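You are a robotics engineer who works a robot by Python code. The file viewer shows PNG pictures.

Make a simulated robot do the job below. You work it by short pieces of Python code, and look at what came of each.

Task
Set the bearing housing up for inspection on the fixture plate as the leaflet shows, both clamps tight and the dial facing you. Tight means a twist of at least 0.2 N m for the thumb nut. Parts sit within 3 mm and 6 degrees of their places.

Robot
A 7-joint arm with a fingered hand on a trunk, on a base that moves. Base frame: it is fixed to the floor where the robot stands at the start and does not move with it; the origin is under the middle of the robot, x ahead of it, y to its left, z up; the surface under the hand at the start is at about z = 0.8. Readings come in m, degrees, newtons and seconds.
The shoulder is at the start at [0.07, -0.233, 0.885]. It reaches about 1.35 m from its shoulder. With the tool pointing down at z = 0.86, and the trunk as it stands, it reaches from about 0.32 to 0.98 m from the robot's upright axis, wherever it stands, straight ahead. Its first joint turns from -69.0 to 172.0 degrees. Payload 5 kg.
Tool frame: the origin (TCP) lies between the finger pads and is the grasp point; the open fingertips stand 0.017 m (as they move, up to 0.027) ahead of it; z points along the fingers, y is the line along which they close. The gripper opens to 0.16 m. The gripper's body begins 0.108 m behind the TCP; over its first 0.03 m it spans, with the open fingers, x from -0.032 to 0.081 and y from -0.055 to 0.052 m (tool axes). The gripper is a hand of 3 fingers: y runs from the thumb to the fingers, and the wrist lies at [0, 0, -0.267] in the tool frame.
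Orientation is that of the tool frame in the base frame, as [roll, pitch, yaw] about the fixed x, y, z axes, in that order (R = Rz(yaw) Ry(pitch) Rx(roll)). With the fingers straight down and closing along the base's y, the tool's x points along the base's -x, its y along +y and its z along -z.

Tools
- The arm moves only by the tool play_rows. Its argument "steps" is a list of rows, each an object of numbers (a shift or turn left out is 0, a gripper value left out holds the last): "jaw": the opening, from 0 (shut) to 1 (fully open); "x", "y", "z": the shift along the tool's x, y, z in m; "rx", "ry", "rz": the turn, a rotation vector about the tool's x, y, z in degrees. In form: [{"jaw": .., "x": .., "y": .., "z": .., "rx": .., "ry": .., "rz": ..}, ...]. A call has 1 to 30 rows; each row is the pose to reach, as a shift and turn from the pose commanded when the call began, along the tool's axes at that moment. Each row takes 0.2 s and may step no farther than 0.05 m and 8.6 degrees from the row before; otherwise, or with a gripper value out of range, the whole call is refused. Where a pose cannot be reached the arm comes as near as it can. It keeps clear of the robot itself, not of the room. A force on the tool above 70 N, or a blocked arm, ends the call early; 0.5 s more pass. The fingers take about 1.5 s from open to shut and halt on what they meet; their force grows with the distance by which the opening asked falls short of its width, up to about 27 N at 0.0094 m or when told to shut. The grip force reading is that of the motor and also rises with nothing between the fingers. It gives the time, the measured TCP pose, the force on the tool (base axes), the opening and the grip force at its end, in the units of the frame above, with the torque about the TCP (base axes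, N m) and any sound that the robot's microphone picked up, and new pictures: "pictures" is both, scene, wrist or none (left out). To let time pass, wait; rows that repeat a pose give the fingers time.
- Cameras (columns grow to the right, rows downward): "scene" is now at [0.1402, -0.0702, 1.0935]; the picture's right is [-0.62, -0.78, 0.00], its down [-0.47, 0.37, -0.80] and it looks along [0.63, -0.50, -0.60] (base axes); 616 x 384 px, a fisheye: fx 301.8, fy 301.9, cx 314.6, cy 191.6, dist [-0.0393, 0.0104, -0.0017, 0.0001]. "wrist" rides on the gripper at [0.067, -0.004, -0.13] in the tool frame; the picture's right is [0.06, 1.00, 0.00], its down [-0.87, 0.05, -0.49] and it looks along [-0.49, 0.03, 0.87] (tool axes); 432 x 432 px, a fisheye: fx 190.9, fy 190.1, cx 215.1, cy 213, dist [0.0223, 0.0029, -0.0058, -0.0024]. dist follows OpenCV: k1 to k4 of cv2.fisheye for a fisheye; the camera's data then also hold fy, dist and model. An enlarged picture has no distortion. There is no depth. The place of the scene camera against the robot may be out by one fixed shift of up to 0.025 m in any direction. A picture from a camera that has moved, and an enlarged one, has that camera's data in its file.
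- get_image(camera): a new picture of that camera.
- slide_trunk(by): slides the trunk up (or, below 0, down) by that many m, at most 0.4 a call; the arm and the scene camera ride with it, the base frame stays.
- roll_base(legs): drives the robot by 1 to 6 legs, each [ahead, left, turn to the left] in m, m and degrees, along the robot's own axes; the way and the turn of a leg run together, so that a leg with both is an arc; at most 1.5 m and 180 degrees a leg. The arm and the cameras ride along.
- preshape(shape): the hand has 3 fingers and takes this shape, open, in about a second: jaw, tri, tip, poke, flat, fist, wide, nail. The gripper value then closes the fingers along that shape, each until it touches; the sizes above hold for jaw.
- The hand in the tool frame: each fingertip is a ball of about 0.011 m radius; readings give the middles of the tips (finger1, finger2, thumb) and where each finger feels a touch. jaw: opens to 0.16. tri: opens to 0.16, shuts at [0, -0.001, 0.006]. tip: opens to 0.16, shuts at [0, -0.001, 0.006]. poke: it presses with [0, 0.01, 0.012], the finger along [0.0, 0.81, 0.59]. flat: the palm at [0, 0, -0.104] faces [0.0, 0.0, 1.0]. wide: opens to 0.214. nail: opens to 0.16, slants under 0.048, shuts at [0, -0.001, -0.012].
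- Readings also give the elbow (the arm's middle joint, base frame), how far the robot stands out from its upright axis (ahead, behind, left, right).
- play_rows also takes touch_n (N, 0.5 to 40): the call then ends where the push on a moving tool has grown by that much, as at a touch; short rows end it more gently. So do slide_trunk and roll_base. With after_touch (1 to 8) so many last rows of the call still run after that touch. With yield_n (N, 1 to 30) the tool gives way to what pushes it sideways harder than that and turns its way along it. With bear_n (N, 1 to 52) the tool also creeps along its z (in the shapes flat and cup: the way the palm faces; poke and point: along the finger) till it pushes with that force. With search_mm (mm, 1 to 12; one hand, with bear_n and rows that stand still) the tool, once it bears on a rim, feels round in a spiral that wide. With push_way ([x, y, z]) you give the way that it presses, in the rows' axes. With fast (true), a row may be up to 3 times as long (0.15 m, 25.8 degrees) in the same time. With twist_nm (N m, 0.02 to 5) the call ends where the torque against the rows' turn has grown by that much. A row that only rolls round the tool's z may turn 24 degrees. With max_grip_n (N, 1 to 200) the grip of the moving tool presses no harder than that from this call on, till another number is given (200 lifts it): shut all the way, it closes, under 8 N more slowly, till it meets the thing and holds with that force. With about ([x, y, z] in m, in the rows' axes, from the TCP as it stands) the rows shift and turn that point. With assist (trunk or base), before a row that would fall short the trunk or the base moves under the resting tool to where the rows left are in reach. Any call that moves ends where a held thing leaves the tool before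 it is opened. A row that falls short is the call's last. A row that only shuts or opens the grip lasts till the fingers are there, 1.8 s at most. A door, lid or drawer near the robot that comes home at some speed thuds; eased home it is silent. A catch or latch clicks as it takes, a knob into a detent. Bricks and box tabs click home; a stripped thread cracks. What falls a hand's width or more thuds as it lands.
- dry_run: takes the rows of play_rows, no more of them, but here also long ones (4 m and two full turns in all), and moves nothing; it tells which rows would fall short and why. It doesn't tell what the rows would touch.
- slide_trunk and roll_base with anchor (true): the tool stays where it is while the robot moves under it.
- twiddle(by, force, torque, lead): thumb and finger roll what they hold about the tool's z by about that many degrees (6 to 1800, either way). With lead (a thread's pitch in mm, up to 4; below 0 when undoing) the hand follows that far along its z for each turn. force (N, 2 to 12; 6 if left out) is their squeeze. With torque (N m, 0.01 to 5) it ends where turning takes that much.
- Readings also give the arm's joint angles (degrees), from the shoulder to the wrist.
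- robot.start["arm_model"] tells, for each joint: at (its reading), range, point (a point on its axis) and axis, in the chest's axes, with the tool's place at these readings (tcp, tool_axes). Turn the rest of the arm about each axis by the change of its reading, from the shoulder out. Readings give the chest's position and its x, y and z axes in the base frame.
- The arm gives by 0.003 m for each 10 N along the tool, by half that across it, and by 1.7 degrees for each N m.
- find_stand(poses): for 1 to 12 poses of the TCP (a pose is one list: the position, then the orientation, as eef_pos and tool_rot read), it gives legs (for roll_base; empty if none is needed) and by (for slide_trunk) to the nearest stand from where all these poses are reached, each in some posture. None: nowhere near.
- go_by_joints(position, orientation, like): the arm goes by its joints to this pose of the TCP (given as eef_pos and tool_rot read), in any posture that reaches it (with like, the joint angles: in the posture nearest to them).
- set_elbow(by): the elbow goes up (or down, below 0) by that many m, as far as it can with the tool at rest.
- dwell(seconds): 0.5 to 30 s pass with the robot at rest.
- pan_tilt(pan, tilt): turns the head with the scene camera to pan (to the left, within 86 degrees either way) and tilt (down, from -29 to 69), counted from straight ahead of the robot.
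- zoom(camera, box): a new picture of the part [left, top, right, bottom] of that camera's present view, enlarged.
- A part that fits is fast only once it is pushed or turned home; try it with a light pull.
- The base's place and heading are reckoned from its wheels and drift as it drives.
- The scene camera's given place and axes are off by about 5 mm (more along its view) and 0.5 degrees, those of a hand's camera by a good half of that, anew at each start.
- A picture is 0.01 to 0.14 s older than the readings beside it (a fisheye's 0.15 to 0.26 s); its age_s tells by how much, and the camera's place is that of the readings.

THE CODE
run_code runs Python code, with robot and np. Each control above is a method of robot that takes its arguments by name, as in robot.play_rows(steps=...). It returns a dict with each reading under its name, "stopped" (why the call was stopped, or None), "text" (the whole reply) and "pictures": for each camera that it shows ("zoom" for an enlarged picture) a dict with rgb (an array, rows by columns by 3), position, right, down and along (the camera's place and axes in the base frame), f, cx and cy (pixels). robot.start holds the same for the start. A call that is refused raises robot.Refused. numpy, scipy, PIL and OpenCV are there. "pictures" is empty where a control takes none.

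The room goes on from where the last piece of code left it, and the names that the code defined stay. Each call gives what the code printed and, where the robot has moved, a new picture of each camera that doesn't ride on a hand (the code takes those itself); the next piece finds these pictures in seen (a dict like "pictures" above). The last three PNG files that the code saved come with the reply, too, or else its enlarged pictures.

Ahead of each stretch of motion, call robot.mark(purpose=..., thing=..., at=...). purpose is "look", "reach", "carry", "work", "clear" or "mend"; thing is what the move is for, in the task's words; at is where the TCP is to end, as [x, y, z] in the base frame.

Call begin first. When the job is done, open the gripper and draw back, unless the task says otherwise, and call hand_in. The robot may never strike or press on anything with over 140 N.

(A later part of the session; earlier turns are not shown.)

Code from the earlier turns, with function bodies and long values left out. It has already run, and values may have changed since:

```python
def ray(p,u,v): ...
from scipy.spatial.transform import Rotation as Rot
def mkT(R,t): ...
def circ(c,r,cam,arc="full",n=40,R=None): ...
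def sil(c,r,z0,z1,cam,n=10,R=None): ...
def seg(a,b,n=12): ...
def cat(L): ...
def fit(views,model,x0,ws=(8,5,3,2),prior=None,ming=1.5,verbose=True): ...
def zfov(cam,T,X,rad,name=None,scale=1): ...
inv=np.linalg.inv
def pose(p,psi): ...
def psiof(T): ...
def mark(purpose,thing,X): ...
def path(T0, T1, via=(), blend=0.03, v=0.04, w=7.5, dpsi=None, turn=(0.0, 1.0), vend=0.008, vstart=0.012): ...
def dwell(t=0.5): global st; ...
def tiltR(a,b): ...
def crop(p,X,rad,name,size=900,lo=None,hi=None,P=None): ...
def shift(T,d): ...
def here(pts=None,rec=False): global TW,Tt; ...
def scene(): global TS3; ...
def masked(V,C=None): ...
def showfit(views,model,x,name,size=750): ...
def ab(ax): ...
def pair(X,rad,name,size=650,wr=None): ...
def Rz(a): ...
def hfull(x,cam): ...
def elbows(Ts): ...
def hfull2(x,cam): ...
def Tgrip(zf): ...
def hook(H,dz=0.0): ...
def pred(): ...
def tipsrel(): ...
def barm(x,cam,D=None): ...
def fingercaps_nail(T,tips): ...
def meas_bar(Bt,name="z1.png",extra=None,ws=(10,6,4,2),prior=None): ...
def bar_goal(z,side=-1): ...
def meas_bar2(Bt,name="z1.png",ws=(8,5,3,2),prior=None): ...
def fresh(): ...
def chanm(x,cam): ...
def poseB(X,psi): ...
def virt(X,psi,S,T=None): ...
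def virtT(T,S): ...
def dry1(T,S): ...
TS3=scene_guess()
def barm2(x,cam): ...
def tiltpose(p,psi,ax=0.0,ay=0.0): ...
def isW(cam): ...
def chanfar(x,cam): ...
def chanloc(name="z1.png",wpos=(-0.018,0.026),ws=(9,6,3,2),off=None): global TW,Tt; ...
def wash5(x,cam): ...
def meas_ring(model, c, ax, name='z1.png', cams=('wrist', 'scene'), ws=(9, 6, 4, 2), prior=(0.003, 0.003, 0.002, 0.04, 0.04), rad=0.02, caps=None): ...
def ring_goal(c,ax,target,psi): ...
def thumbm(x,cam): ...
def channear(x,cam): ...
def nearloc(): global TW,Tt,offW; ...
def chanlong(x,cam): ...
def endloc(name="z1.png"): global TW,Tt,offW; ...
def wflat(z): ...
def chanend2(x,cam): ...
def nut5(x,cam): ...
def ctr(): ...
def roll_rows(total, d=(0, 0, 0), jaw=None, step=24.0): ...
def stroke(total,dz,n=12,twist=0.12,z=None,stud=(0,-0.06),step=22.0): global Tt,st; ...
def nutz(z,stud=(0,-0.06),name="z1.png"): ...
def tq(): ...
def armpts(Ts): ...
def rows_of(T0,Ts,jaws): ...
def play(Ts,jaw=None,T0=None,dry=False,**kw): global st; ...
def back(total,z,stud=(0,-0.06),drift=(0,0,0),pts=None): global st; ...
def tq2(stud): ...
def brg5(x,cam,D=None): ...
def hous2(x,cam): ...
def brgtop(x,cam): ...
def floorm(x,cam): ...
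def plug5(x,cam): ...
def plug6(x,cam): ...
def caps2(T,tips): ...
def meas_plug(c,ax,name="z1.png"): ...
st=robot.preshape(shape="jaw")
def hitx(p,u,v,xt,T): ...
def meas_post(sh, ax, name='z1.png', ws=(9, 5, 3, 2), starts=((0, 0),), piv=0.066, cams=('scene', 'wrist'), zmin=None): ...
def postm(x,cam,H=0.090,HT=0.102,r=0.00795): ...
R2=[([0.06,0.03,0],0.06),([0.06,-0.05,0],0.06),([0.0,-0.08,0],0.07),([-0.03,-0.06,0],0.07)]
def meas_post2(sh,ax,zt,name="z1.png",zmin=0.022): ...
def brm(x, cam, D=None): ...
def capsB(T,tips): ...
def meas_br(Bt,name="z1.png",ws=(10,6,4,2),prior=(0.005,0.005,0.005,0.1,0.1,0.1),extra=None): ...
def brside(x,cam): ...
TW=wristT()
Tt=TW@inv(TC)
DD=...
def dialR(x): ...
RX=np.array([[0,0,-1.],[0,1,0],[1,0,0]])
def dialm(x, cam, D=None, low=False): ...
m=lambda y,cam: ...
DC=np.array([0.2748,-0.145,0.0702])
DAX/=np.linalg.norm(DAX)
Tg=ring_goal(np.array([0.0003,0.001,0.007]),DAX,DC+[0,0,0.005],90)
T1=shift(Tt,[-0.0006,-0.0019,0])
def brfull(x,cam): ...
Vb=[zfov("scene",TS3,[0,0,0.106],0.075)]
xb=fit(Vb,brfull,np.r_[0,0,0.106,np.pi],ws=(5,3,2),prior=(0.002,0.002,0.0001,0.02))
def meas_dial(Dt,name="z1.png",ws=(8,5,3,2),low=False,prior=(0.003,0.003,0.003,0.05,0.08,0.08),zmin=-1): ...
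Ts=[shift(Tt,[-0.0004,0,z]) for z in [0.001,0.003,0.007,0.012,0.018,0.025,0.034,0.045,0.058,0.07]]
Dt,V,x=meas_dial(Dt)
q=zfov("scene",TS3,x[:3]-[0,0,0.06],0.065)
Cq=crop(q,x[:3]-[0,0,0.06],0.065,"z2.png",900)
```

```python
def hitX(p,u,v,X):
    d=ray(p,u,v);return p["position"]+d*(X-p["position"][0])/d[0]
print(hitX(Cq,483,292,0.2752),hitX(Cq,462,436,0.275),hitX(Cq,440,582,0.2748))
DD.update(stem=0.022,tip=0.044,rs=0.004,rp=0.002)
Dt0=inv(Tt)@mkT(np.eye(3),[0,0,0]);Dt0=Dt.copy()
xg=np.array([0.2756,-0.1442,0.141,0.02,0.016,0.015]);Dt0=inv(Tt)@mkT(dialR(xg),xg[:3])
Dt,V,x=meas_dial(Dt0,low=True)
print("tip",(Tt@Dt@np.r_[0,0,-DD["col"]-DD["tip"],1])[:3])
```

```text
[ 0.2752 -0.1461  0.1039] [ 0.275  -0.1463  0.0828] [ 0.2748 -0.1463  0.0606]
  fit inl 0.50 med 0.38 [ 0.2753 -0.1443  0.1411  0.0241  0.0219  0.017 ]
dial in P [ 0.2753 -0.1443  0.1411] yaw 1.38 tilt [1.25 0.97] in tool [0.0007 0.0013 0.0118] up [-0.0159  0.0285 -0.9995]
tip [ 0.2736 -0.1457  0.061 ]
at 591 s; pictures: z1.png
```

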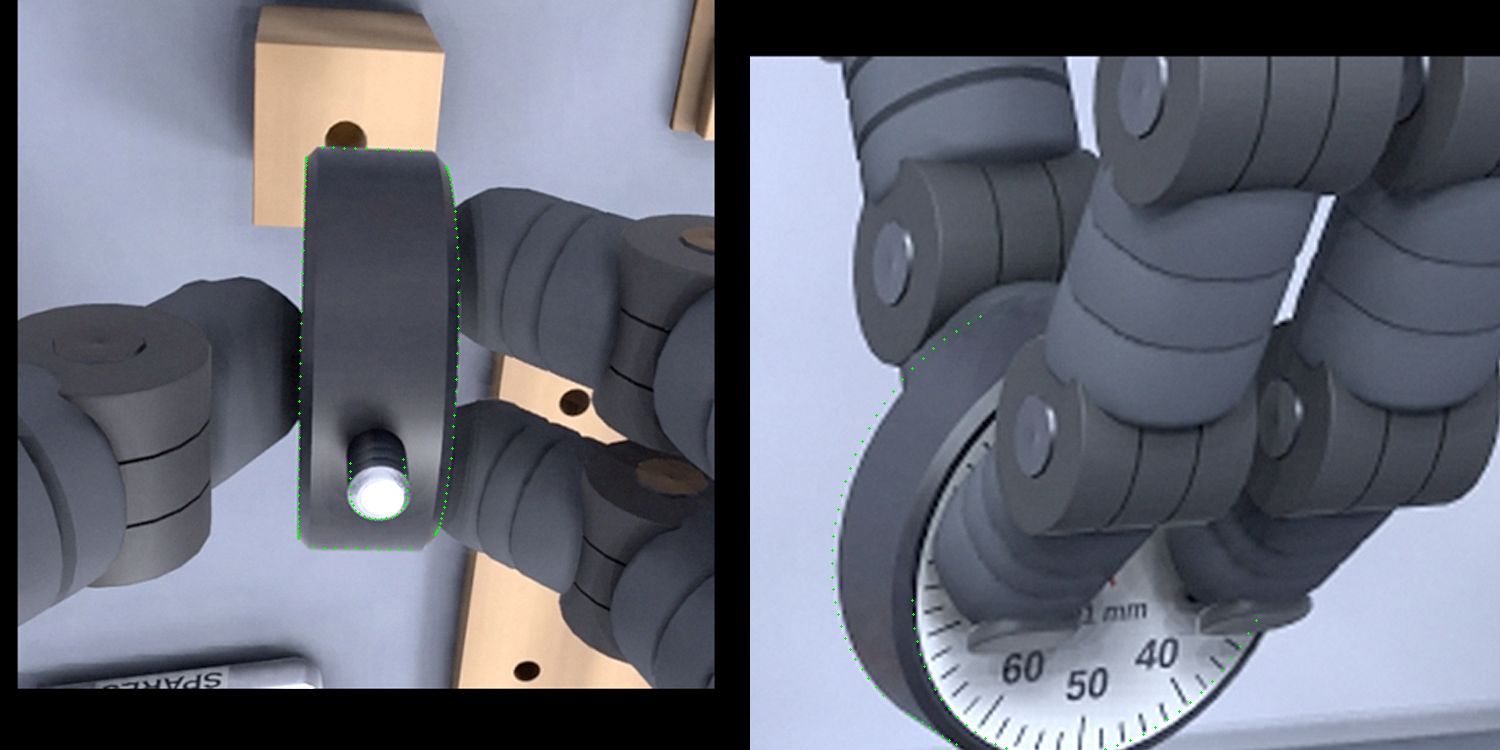

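```python
BH=np.array([0.0005,-0.0006,0.106])
Dg=mkT(np.eye(3),BH+[0,0,0.006+0.0802]);Tg=Dg@inv(Dt);print(Tg[:3,3],psiof(Tg),np.degrees(Tg[:2,2]))
Ts=path(Tt,Tg,via=[[0.25,-0.13,0.20],[0.13,-0.068,0.225],[Tg[0,3]+0.003,Tg[1,3]-0.002,0.225]],blend=0.025,v=0.03,turn=(0.1,0.8),vstart=0.01,vend=0.003)
for T in Ts: print(T[:3,3].round(3),end=" ")
play(Ts,0,T0=Tt,dry=True)
play(Ts,0,T0=Tt);dwell();fresh();print(st["fingertips"])
R7=[([0.05,-0.07,0],0.06),([-0.05,-0.07,0],0.06),([0,0.07,0],0.08)]
here(R7,True);scene()
Dt,V,x=meas_dial(Dt,low=True)
tipP=(Tt@Dt@np.r_[0,0,-DD["col"]-DD["tip"],1])[:3];print("tip",tipP)
q=zfov("scene",TS3,[0,0,0.13],0.04);P=cat(dialm(x,q["position"],low=True)[-2:]+[circ(BH,0.00425,q["position"])])[0];crop(q,[0,0,0.13],0.036,"z2.png",900,P=P);
```

```text
[ 0.0021 -0.0001  0.204 ] 88.762922488473 [-1.611  0.948]
[ 0.27  -0.14   0.166] [ 0.256 -0.133  0.188] [ 0.234 -0.122  0.203] [ 0.209 -0.109  0.209] [ 0.183 -0.096  0.214] [ 0.158 -0.082  0.219] [ 0.132 -0.069  0.224] [ 0.107 -0.056  0.225] [ 0.081 -0.042  0.225] [ 0.055 -0.029  0.225] [ 0.03  -0.015  0.225] [ 0.009 -0.004  0.222] [ 0.003 -0.001  0.21 ] [ 0.002 -0.     0.204] 14 every row is in reach
fingertips at the last pose, as now bent (base frame): [[0.501, 0.028, 1.011], [0.518, 0.053, 1.011], [0.538, 0.019, 1.012]]
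t 593.8 P [0.0006 0.0013 0.2061] psi 88.7 tilt [-1.53  1.37] F [-0.4 -0.4 -1. ] M [ 0.03 -0.04 -0.01] w 0.0154 grip 10.3 q [ 166   33 -116  124  -71   64  -12] STOP: None
    ['touch: [[0.0154, 0.0092, 0.0058], [-0.0153, 0.0095, 0.0054], [0.0, -0.0092, 0.0054]]']
t 594.3 P [0.0008 0.0011 0.2061] psi 88.7 tilt [-1.57  1.45] F [ 0.  -0.4 -1.4] M [-0.03 -0.01  0.05] w 0.0154 grip 9.9 q [ 166   33 -116  123  -71   64  -12] STOP: None
    ['touch: [[0.0149, 0.0097, 0.006], [-0.0148, 0.0099, 0.0055], [0.0008, -0.009, 0.0057]]']
[[0.0152, 0.016, 0.0064], [-0.0157, 0.0176, 0.0057], [0.0005, -0.0178, 0.0043]]
wrist located: rms mm 0.026 n 12
   tool (camera) [0.0012 0.0001 0.2048] psi 88.68 tilt [-1.56  1.52] minus reading mm [ 0.4 -1.  -1.4]
scene located: rms mm 0.052 n 16
  fit inl 0.55 med 0.25 [-0.0001  0.0001  0.1931 -0.0095 -0.0117 -0.0118]
dial in P [-0.0001  0.0001  0.1931] yaw -0.54 tilt [-0.67 -0.68] in tool [0.0003 0.001  0.0117] up [-0.0137  0.0393 -0.9991]
tip [0.0008 0.0011 0.1129]
at 594 s; pictures: scene, z1.png, z2.png
```

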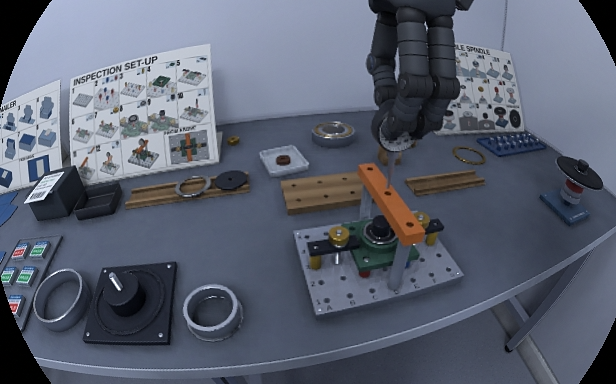

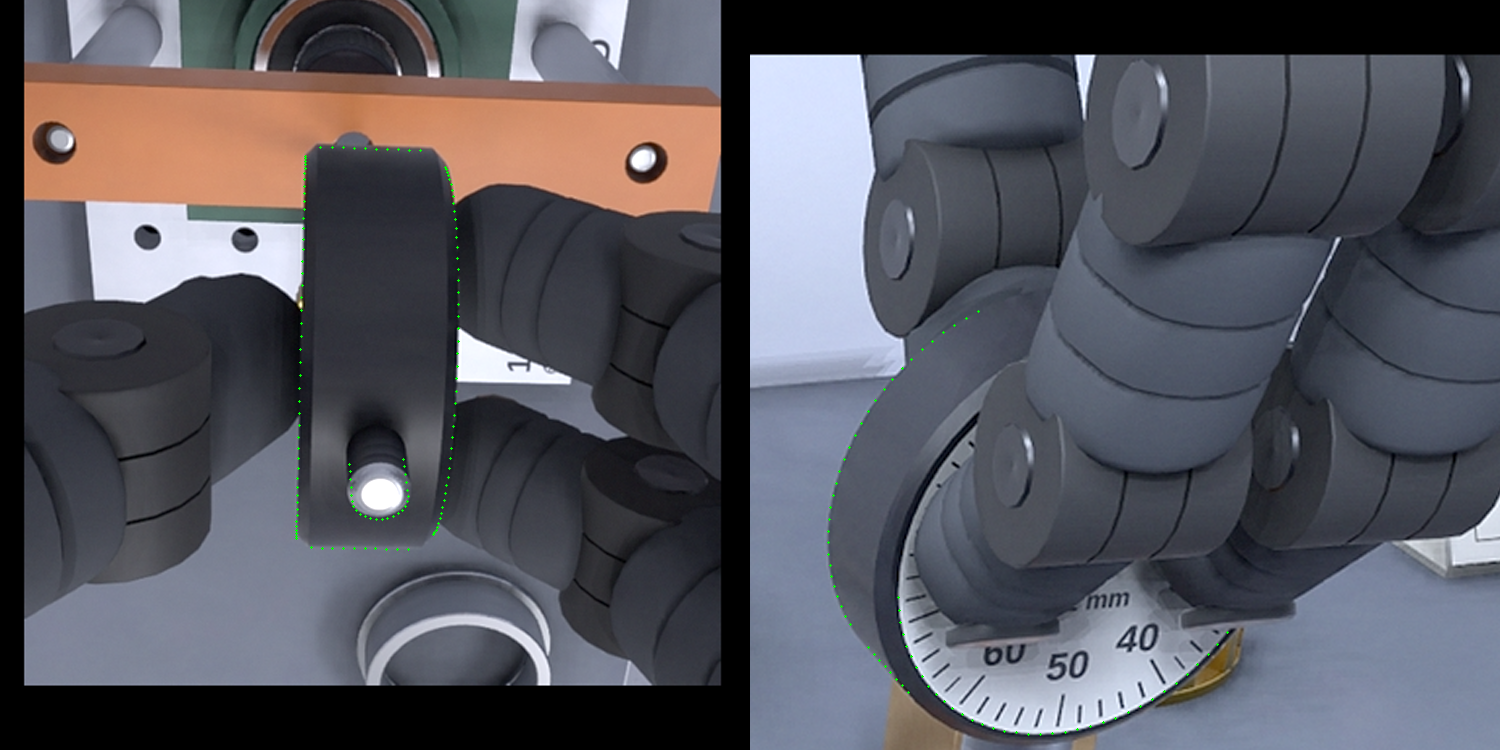

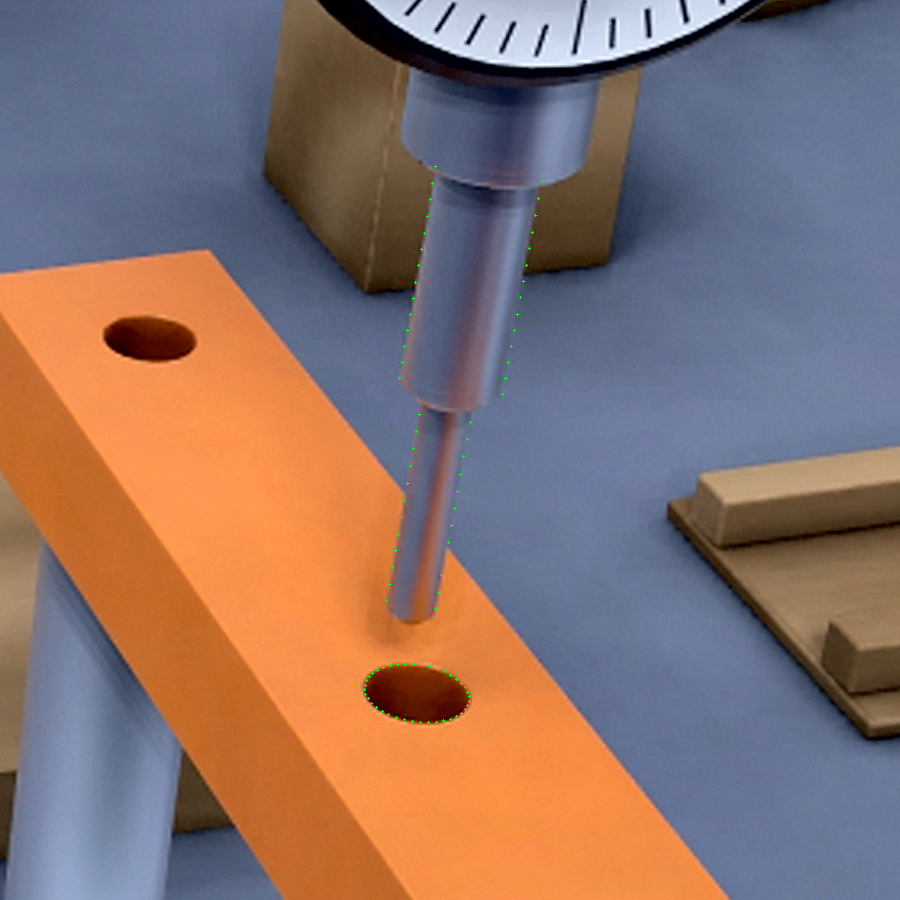

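```python
def brholes(x,cam):
    R=Rz(x[3]);c=np.array(x[:3]);W_=lambda v:c+R@np.array(v,float)
    return [circ(W_([s*0.06,0,0]),0.0042,cam,"full",n=40) for s in (1,-1)]+[circ(c,0.00425,cam,"full",n=30)]+[seg(W_([a,s*0.012,0]),W_([b,s*0.012,0]),n=20) for s in (1,-1) for a,b in ((-0.075,-0.03),(0.03,0.075))]
Vb=[zfov("wrist",TW,[0,0,0.106],0.08),zfov("scene",TS3,[0,0,0.106],0.075)]
xb=fit(Vb,brholes,np.r_[BH,0],ws=(5,3,2),prior=(0.002,0.002,0.001,0.02));BH=np.r_[xb[:2],0.106]
Dg=mkT(np.eye(3),BH+[0,0,0.0025+DD["col"]+DD["stem"]]);Tg=Dg@inv(Dt);print(Tg[:3,3]-Tt[:3,3])
Tm=shift(Tg,[0,0,Tt[2,3]-Tg[2,3]-0.003])
Ts=[Tm]+path(Tm,Tg,v=0.005,vstart=0.004,vend=0.002)
mark("work","dial",Tg[:3,3]-[0,0,0.0245])
play(Ts,0,T0=Tt,touch_n=4);dwell();fresh();here(R7,True);scene()
DD.update(rs=0.00385)
Dt,V,x=meas_dial(Dt,low=True,zmin=0.106)
endP=(Tt@Dt@np.r_[0,0,-DD["col"]-DD["stem"],1])[:3];print("stem end",endP,"hole",BH)
q=zfov("scene",TS3,[0,0,0.118],0.03);P=cat(dialm(x,q["position"],low=True)[-2:-1]+[circ(BH,0.00425,q["position"])])[0];crop(q,[0,0,0.118],0.024,"z2.png",800,P=P);
```

```text
fit inl 0.90 med 0.20 [ 0.0004 -0.0005  0.106  -0.0033]
[ 0.0007 -0.0005 -0.0264]
t 595.9 P [ 0.0015 -0.0007  0.1791] psi 89.2 tilt [-2.35  0.52] F [-0.3 -0.2 -2. ] M [0.02 0.01 0.02] w 0.0154 grip 10.1 q [ 164   34 -116  126  -70   61  -10] STOP: None
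    ['touch: [[0.0145, 0.0083, 0.006], [-0.0144, 0.0093, 0.005], [-0.0003, -0.0091, 0.0045]]']
t 596.4 P [ 0.0014 -0.0007  0.1794] psi 89.2 tilt [-2.35  0.56] F [-0.3 -0.1 -1.4] M [-0.   -0.03 -0.02] w 0.0154 grip 9.3 q [ 164   34 -116  126  -70   62  -10] STOP: None
    ['touch: [[0.0141, 0.009, 0.0046], [-0.0151, 0.0085, 0.0049], [-0.0002, -0.0093, 0.0047]]']
wrist located: rms mm 0.019 n 12
   tool (camera) [ 0.0019 -0.0018  0.1777] psi 89.14 tilt [-2.38  0.71] minus reading mm [ 0.5 -1.1 -1.7]
scene located: rms mm 0.072 n 18
  fit inl 0.57 med 0.23 [ 0.0004 -0.0019  0.1658 -0.0038  0.0111 -0.0172]
dial in P [ 0.0004 -0.0019  0.1658] yaw -0.22 tilt [ 0.64 -0.99] in tool [0.0003 0.001  0.0119] up [ 0.0053  0.0303 -0.9995]
stem end [-0.0003 -0.0009  0.1076] hole [ 0.0004 -0.0005  0.106 ]
at 596 s; pictures: scene, z1.png, z2.png
```

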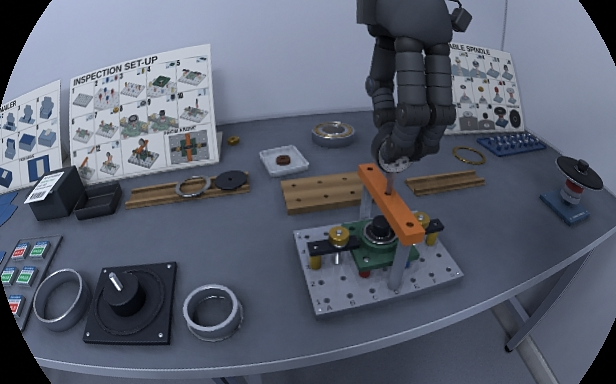

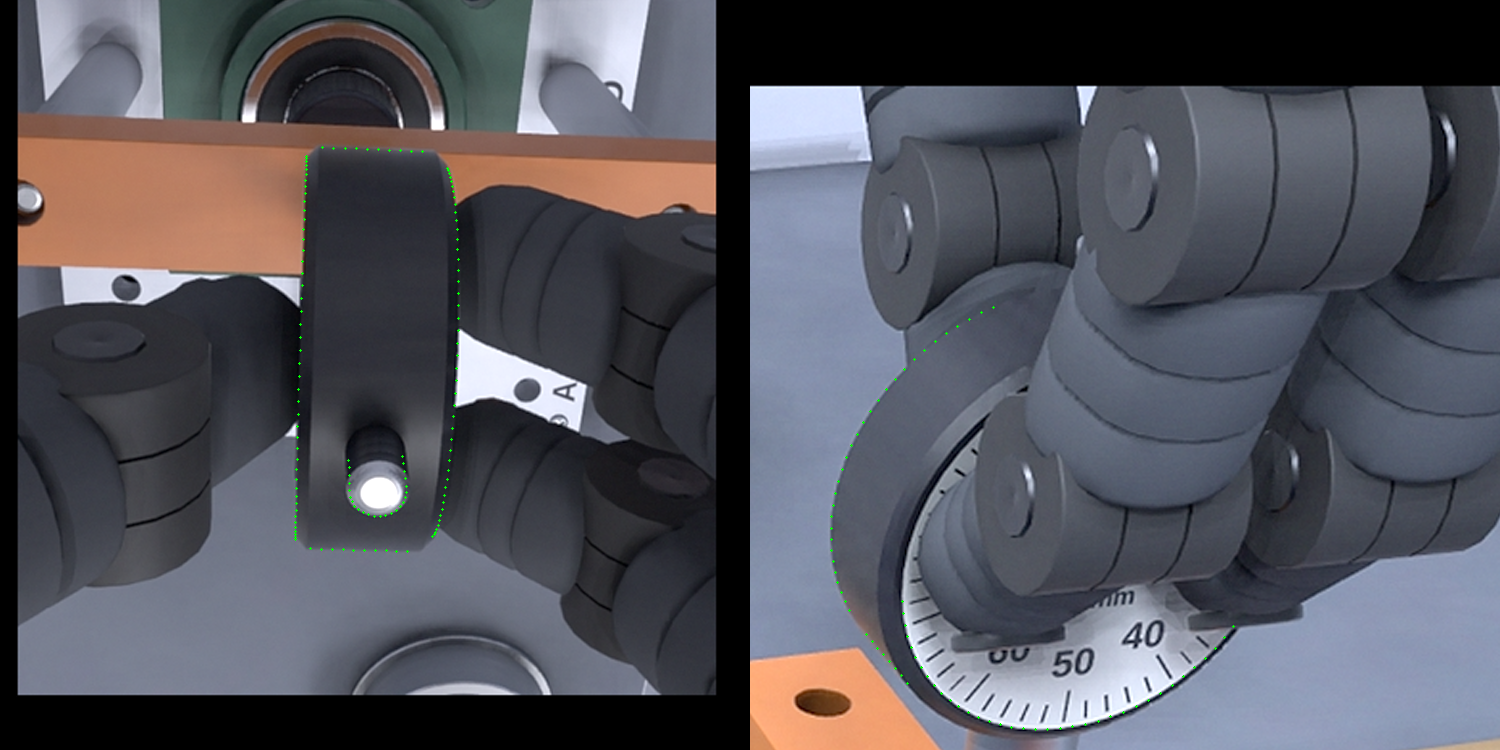

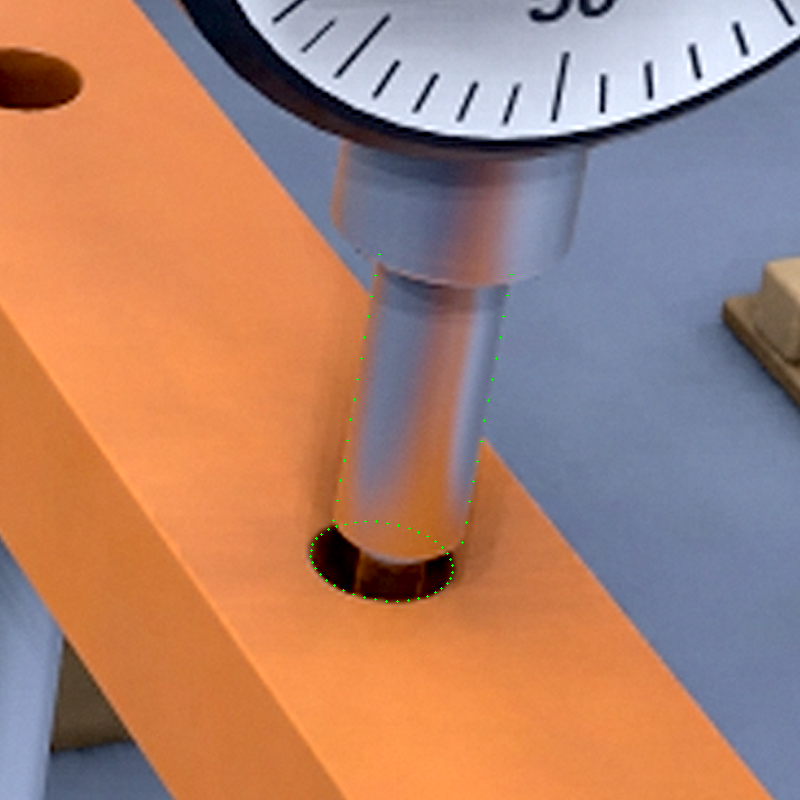

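```python
dxy=[0.0005,0.0008]
zs=[0,0.0008,0.0018,0.003,0.005,0.008,0.011,0.014,0.017,0.0195,0.0215,0.023,0.0243]
play([shift(Tt,[dxy[0],dxy[1],-z]) for z in zs],0,T0=Tt,touch_n=4);dwell();fresh();here(R7,True);scene()
Dt,V,x=meas_dial(Dt,low=False,zmin=0.106)
print("collar",(Tt@Dt@np.r_[0,0,-DD["col"],1])[:3])
q=zfov("scene",TS3,[0,0,0.10],0.05);crop(q,[0,0,0.10],0.05,"z2.png",800);
```

```text
t 599.5 P [0.0031 0.0002 0.1551] psi 89.2 tilt [-2.41  0.6 ] F [-0.6  0.2 -0.7] M [-0.    0.02 -0.02] w 0.0154 grip 9.6 q [ 160   35 -112  128  -71   59   -8] STOP: None
    ['touch: [[0.015, 0.0087, 0.0059], [-0.0148, 0.0089, 0.0051], [-0.0003, -0.009, 0.0045]]']
t 600.0 P [0.0032 0.0007 0.1551] psi 89.2 tilt [-2.41  0.56] F [-0.1 -0.2 -0.5] M [-0.03  0.02  0.  ] w 0.0154 grip 9.6 q [ 160   35 -112  128  -71   59   -8] STOP: None
    ['touch: [[0.015, 0.0086, 0.0056], [-0.0145, 0.0094, 0.0052], [0.0, -0.009, 0.0049]]']
wrist located: rms mm 0.010 n 9
   tool (camera) [ 0.003  -0.0007  0.1536] psi 89.16 tilt [-2.35  0.52] minus reading mm [-0.2 -1.4 -1.5]
scene located: rms mm 0.039 n 15
  fit inl 0.59 med 0.23 [ 0.0015 -0.0013  0.1422 -0.0039  0.0186 -0.0108]
dial in P [ 0.0015 -0.0013  0.1422] yaw -0.22 tilt [ 1.06 -0.62] in tool [0.0007 0.001  0.0114] up [ 0.002   0.0224 -0.9997]
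collar [ 0.0008 -0.0009  0.106 ]
at 600 s; pictures: scene, z1.png, z2.png
```

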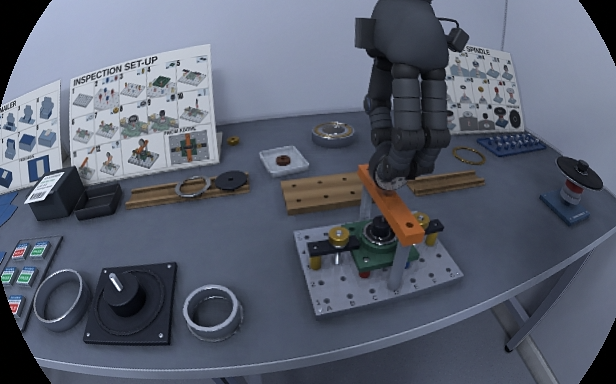

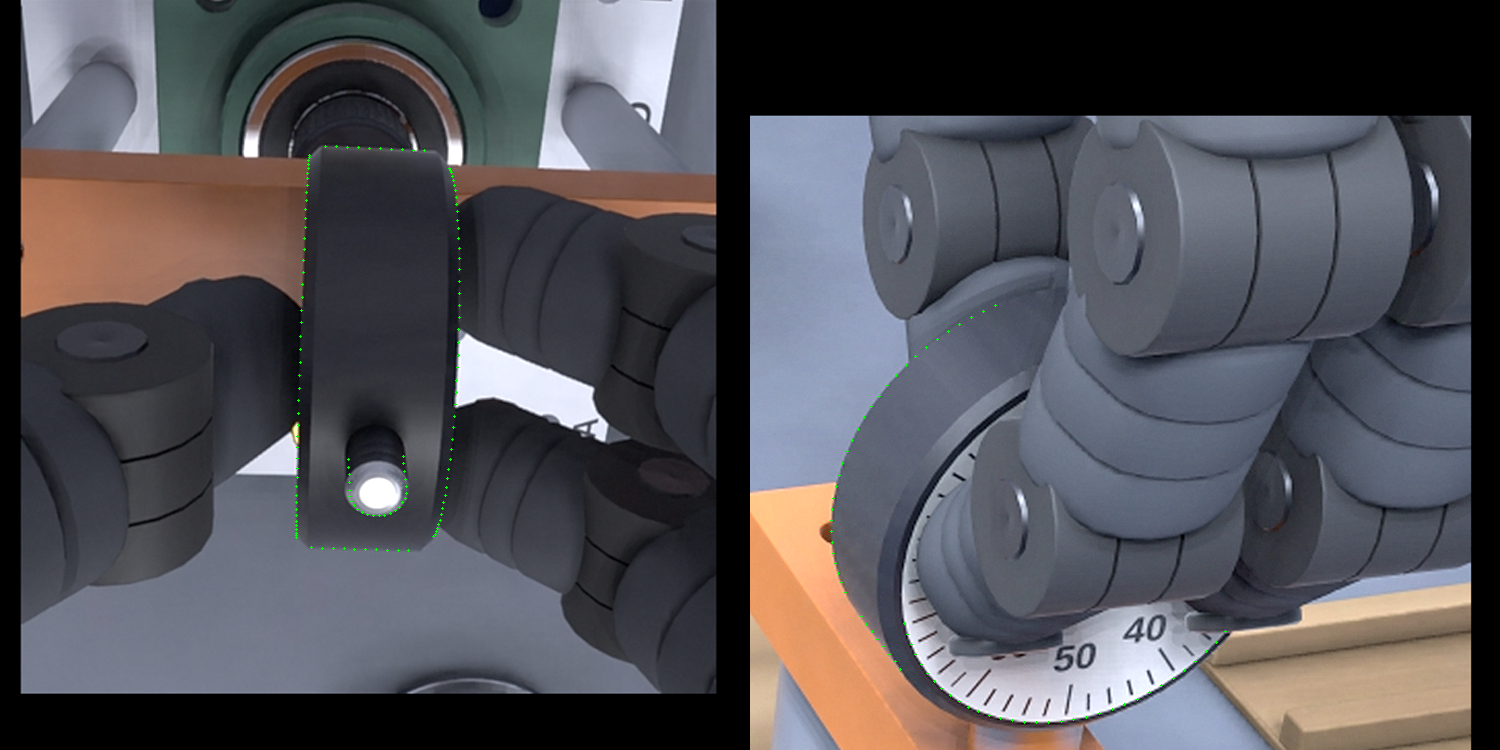

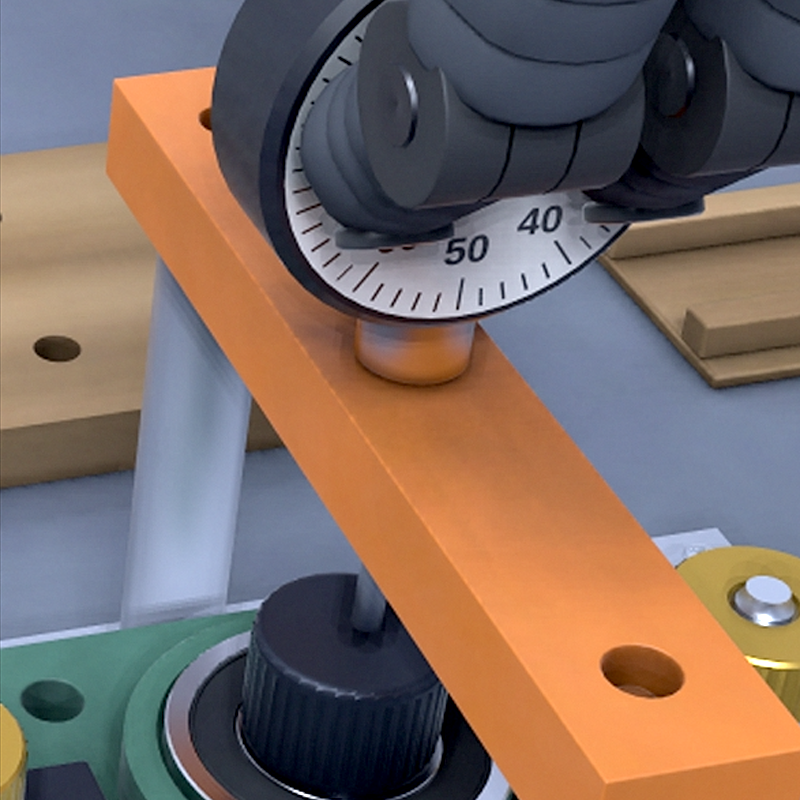

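```python
Te=pose([0.06,0.10,0.27],90)
mark("clear","dial",Te[:3,3])
T1=shift(Tt,[-0.001,0,0.003])
Ts=path(T1,Te,via=[[T1[0,3],T1[1,3],0.235]],blend=0.025,v=0.03,turn=(0.4,1),vstart=0.008,vend=0.006)
for T in Ts: print(T[:3,3].round(3),end=" ")
play([Tt,T1]+Ts,0.25,T0=Tt,dry=True)
play([Tt,T1]+Ts,[0.19,0.23,0.25,0.25]+[0.5]*(len(Ts)-2),T0=Tt);dwell(1.0);fresh()
here([([0.0,-0.07,0],0.08),([0,0.07,0],0.08),([-0.05,0,0],0.08)]);scene()
q=zfov("scene",TS3,[0,0,0.07],0.135);crop(q,[0,0,0.07],0.125,"z1.png",1000)
q=zfov("wrist",TW,[0,0,0.05],0.13);crop(q,[0,0,0.05],0.125,"z2.png",900);
```

```text
[ 0.002 -0.001  0.169] [ 0.002 -0.001  0.191] [0.002 0.    0.219] [0.01  0.014 0.239] [0.023 0.036 0.248] [0.036 0.059 0.256] [0.048 0.079 0.263] [0.056 0.093 0.267] [0.06 0.1  0.27] 11 every row is in reach
fingertips at the last pose, as now bent (base frame): [[0.607, 0.076, 1.076], [0.624, 0.1, 1.076], [0.645, 0.067, 1.078]]
t 603.4 P [0.0594 0.0995 0.2713] psi 89.8 tilt [-0.22 -0.18] F [-0.5 -0.4  0.1] M [-0.03  0.01  0.02] w 0.0798 grip 0.2 q [ 163   20 -112  109  -76   66  -17] STOP: None
t 604.4 P [0.0593 0.0994 0.2712] psi 89.8 tilt [-0.16 -0.11] F [-0.2  0.2  0.2] M [0.04 0.03 0.  ] w 0.0798 grip 0.0 q [ 163   20 -112  109  -76   66  -17] STOP: None
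wrist located: rms mm 0.025 n 18
   tool (camera) [0.0595 0.099  0.271 ] psi 89.85 tilt [-0.22  0.08] minus reading mm [ 0.3 -0.4 -0.2]
scene located: rms mm 0.045 n 18
at 604 s; pictures: scene, z1.png, z2.png
```

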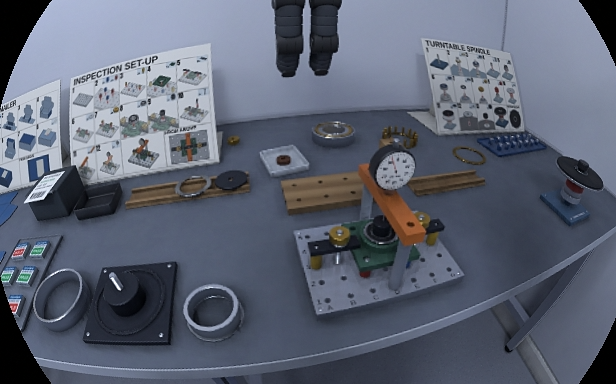

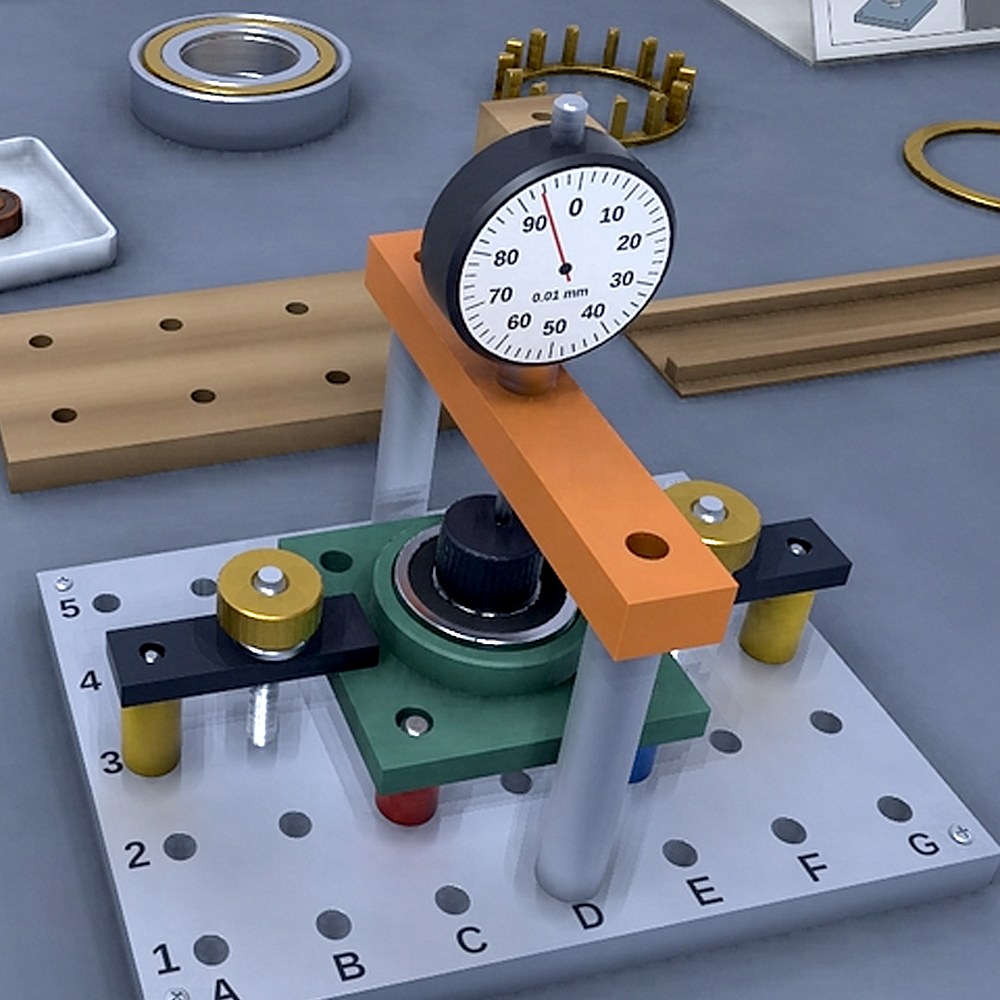

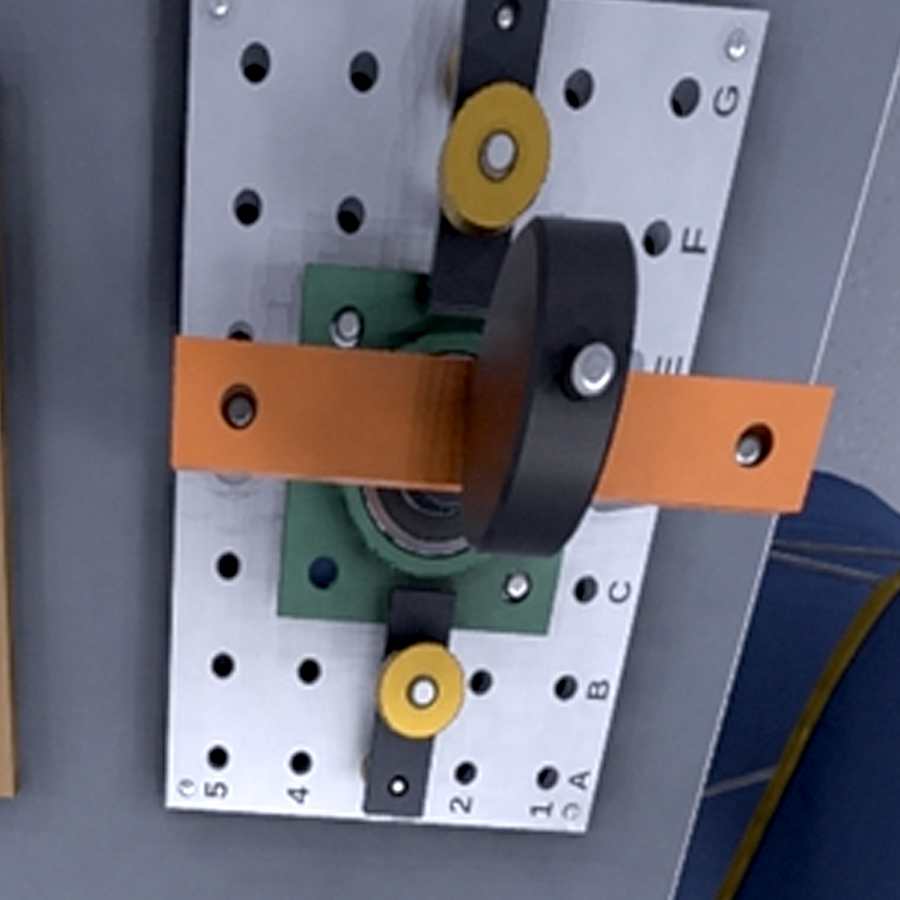

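```python
X=np.array([0.0008,-0.0008,0.1422])
V=[zfov("scene",TS3,X,0.045),zfov("wrist",TW,X,0.045)]
def dm(x,cam):
    L=dialm(x,cam);return L if np.linalg.norm(cam-TW[:3,3])>0.01 else L[1:]
x=fit(V,dm,np.r_[X,0,0,0],ws=(8,5,3,2));showfit(V,dm,x,"z1.png",600);print("dial",x[:3],np.degrees(x[3:]).round(1))
Vb=[zfov("wrist",TW,[0,0,0.106],0.08),zfov("scene",TS3,[0,0,0.106],0.075)]
xb=fit(Vb,brholes,np.r_[BH,0],ws=(5,3,2));print("bridge",xb[:3],np.degrees(xb[3]).round(1))
for s in (1,-1):
    def bm(y,cam):
        R=Rz(y[2]);c=np.array([y[0],y[1],y[3]]);W_=lambda v:c+R@np.array(v,float)
        return [seg(W_([k*y[4],a*s,0]),W_([k*y[4],b*s,0]),n=14) for k in (1,-1) for a,b in ((-0.026,-0.016),(0.016,0.038))]+[circ(W_([0,0.03*s,0]),0.0033,cam,"full",n=24)]
    Vc=[zfov("wrist",TW,[0,0.065*s,0.038],0.045),zfov("scene",TS3,[0,0.065*s,0.038],0.045)]
    y=fit(Vc,bm,np.array([0,0.06*s,0,0.038,0.009]),ws=(8,5,3,2));print("bar",y[[0,1,3]],np.degrees(y[2]).round(1));showfit(Vc,bm,y,"z%d.png"%(2 if s>0 else 3),600)
    y=fit(Vc,nut5,np.array([0,0.06*s,0.054,0,0]),ws=(10,6,4,2),prior=(0.003,0.003,0.003,0.02,0.02));print("nut",y[:3],np.degrees(y[3:]).round(1))
```

```text
fit inl 0.80 med 0.28 [ 0.0004 -0.0009  0.1423  0.0016 -0.0002 -0.0088]
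dial [ 0.0004 -0.0009  0.1423] [ 0.1 -0.  -0.5]
  fit inl 0.71 med 0.20 [ 0.0004 -0.0006  0.106  -0.0039]
bridge [ 0.0004 -0.0006  0.106 ] -0.2
  fit inl 0.81 med 0.34 [ 0.0002  0.0601 -0.0135  0.0376  0.0099]
bar [0.0002 0.0601 0.0376] -0.8
  fit inl 0.73 med 0.43 [-0.0001  0.0598  0.0553 -0.0304  0.0015]
nut [-0.0001  0.0598  0.0553] [-1.7  0.1]
  fit inl 0.68 med 0.30 [-0.0007 -0.0607  0.0076  0.0376  0.01  ]
bar [-0.0007 -0.0607  0.0376] 0.4
  fit inl 0.66 med 0.39 [-0.     -0.06    0.0557 -0.0003  0.0021]
nut [-0.     -0.06    0.0557] [-0.   0.1]
at 604 s; pictures: z1.png, z2.png, z3.png
```

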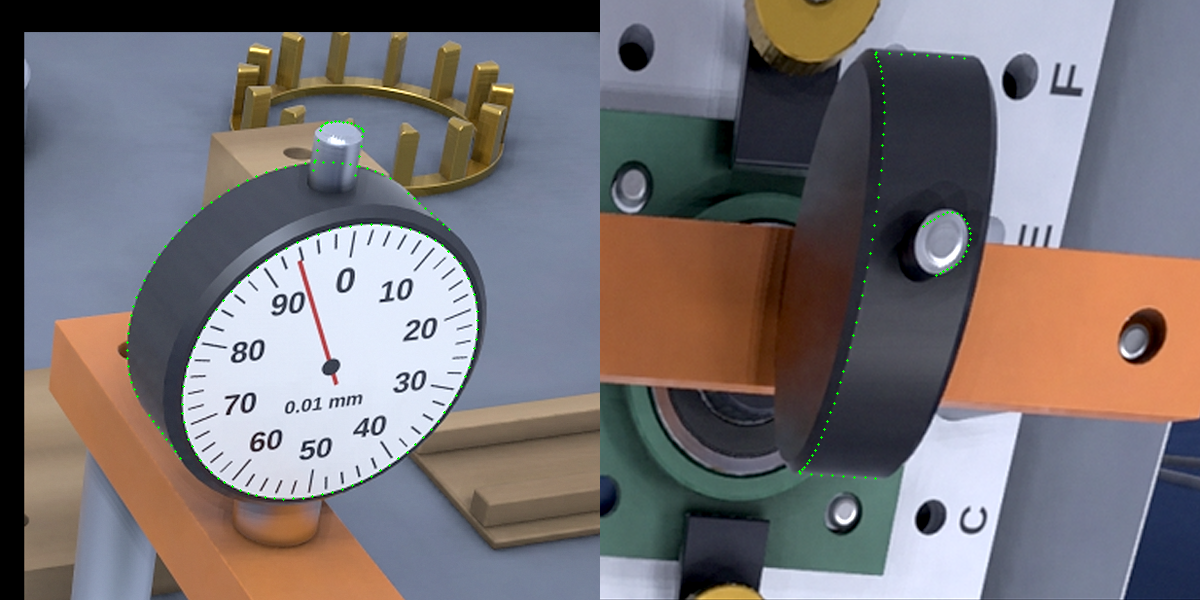

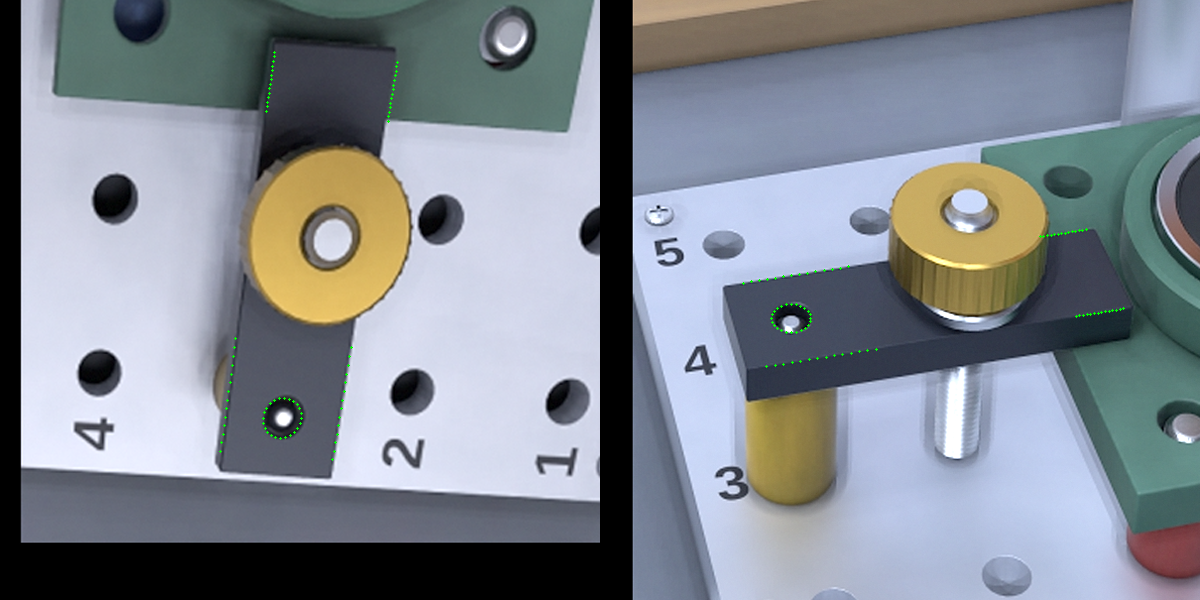

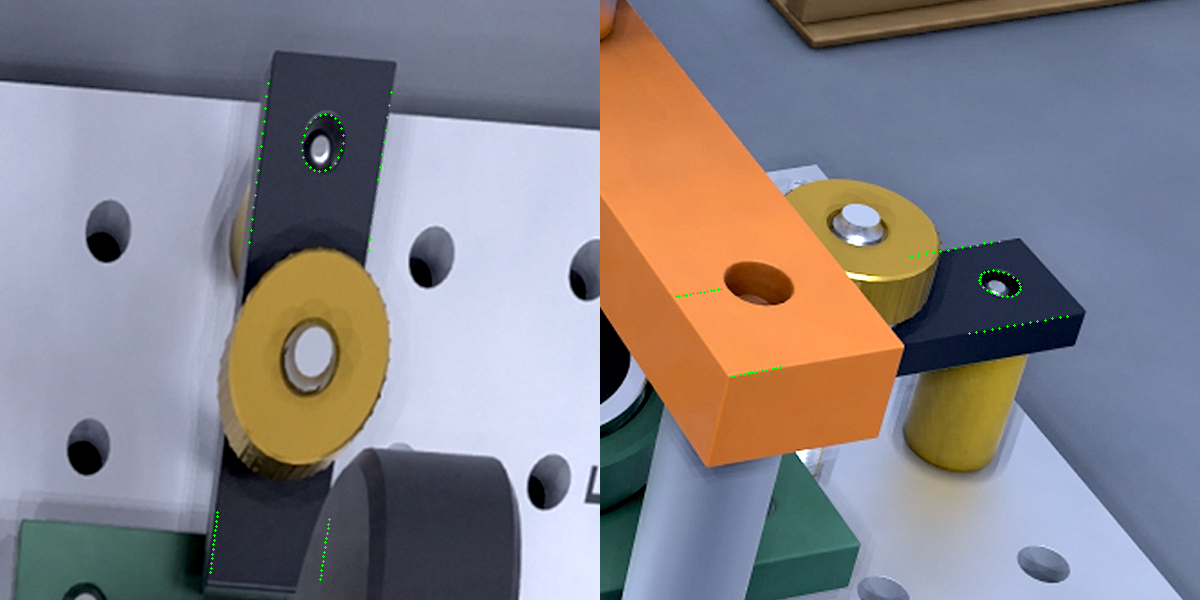

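Request:
hand_in()

```text
Handed in.
```

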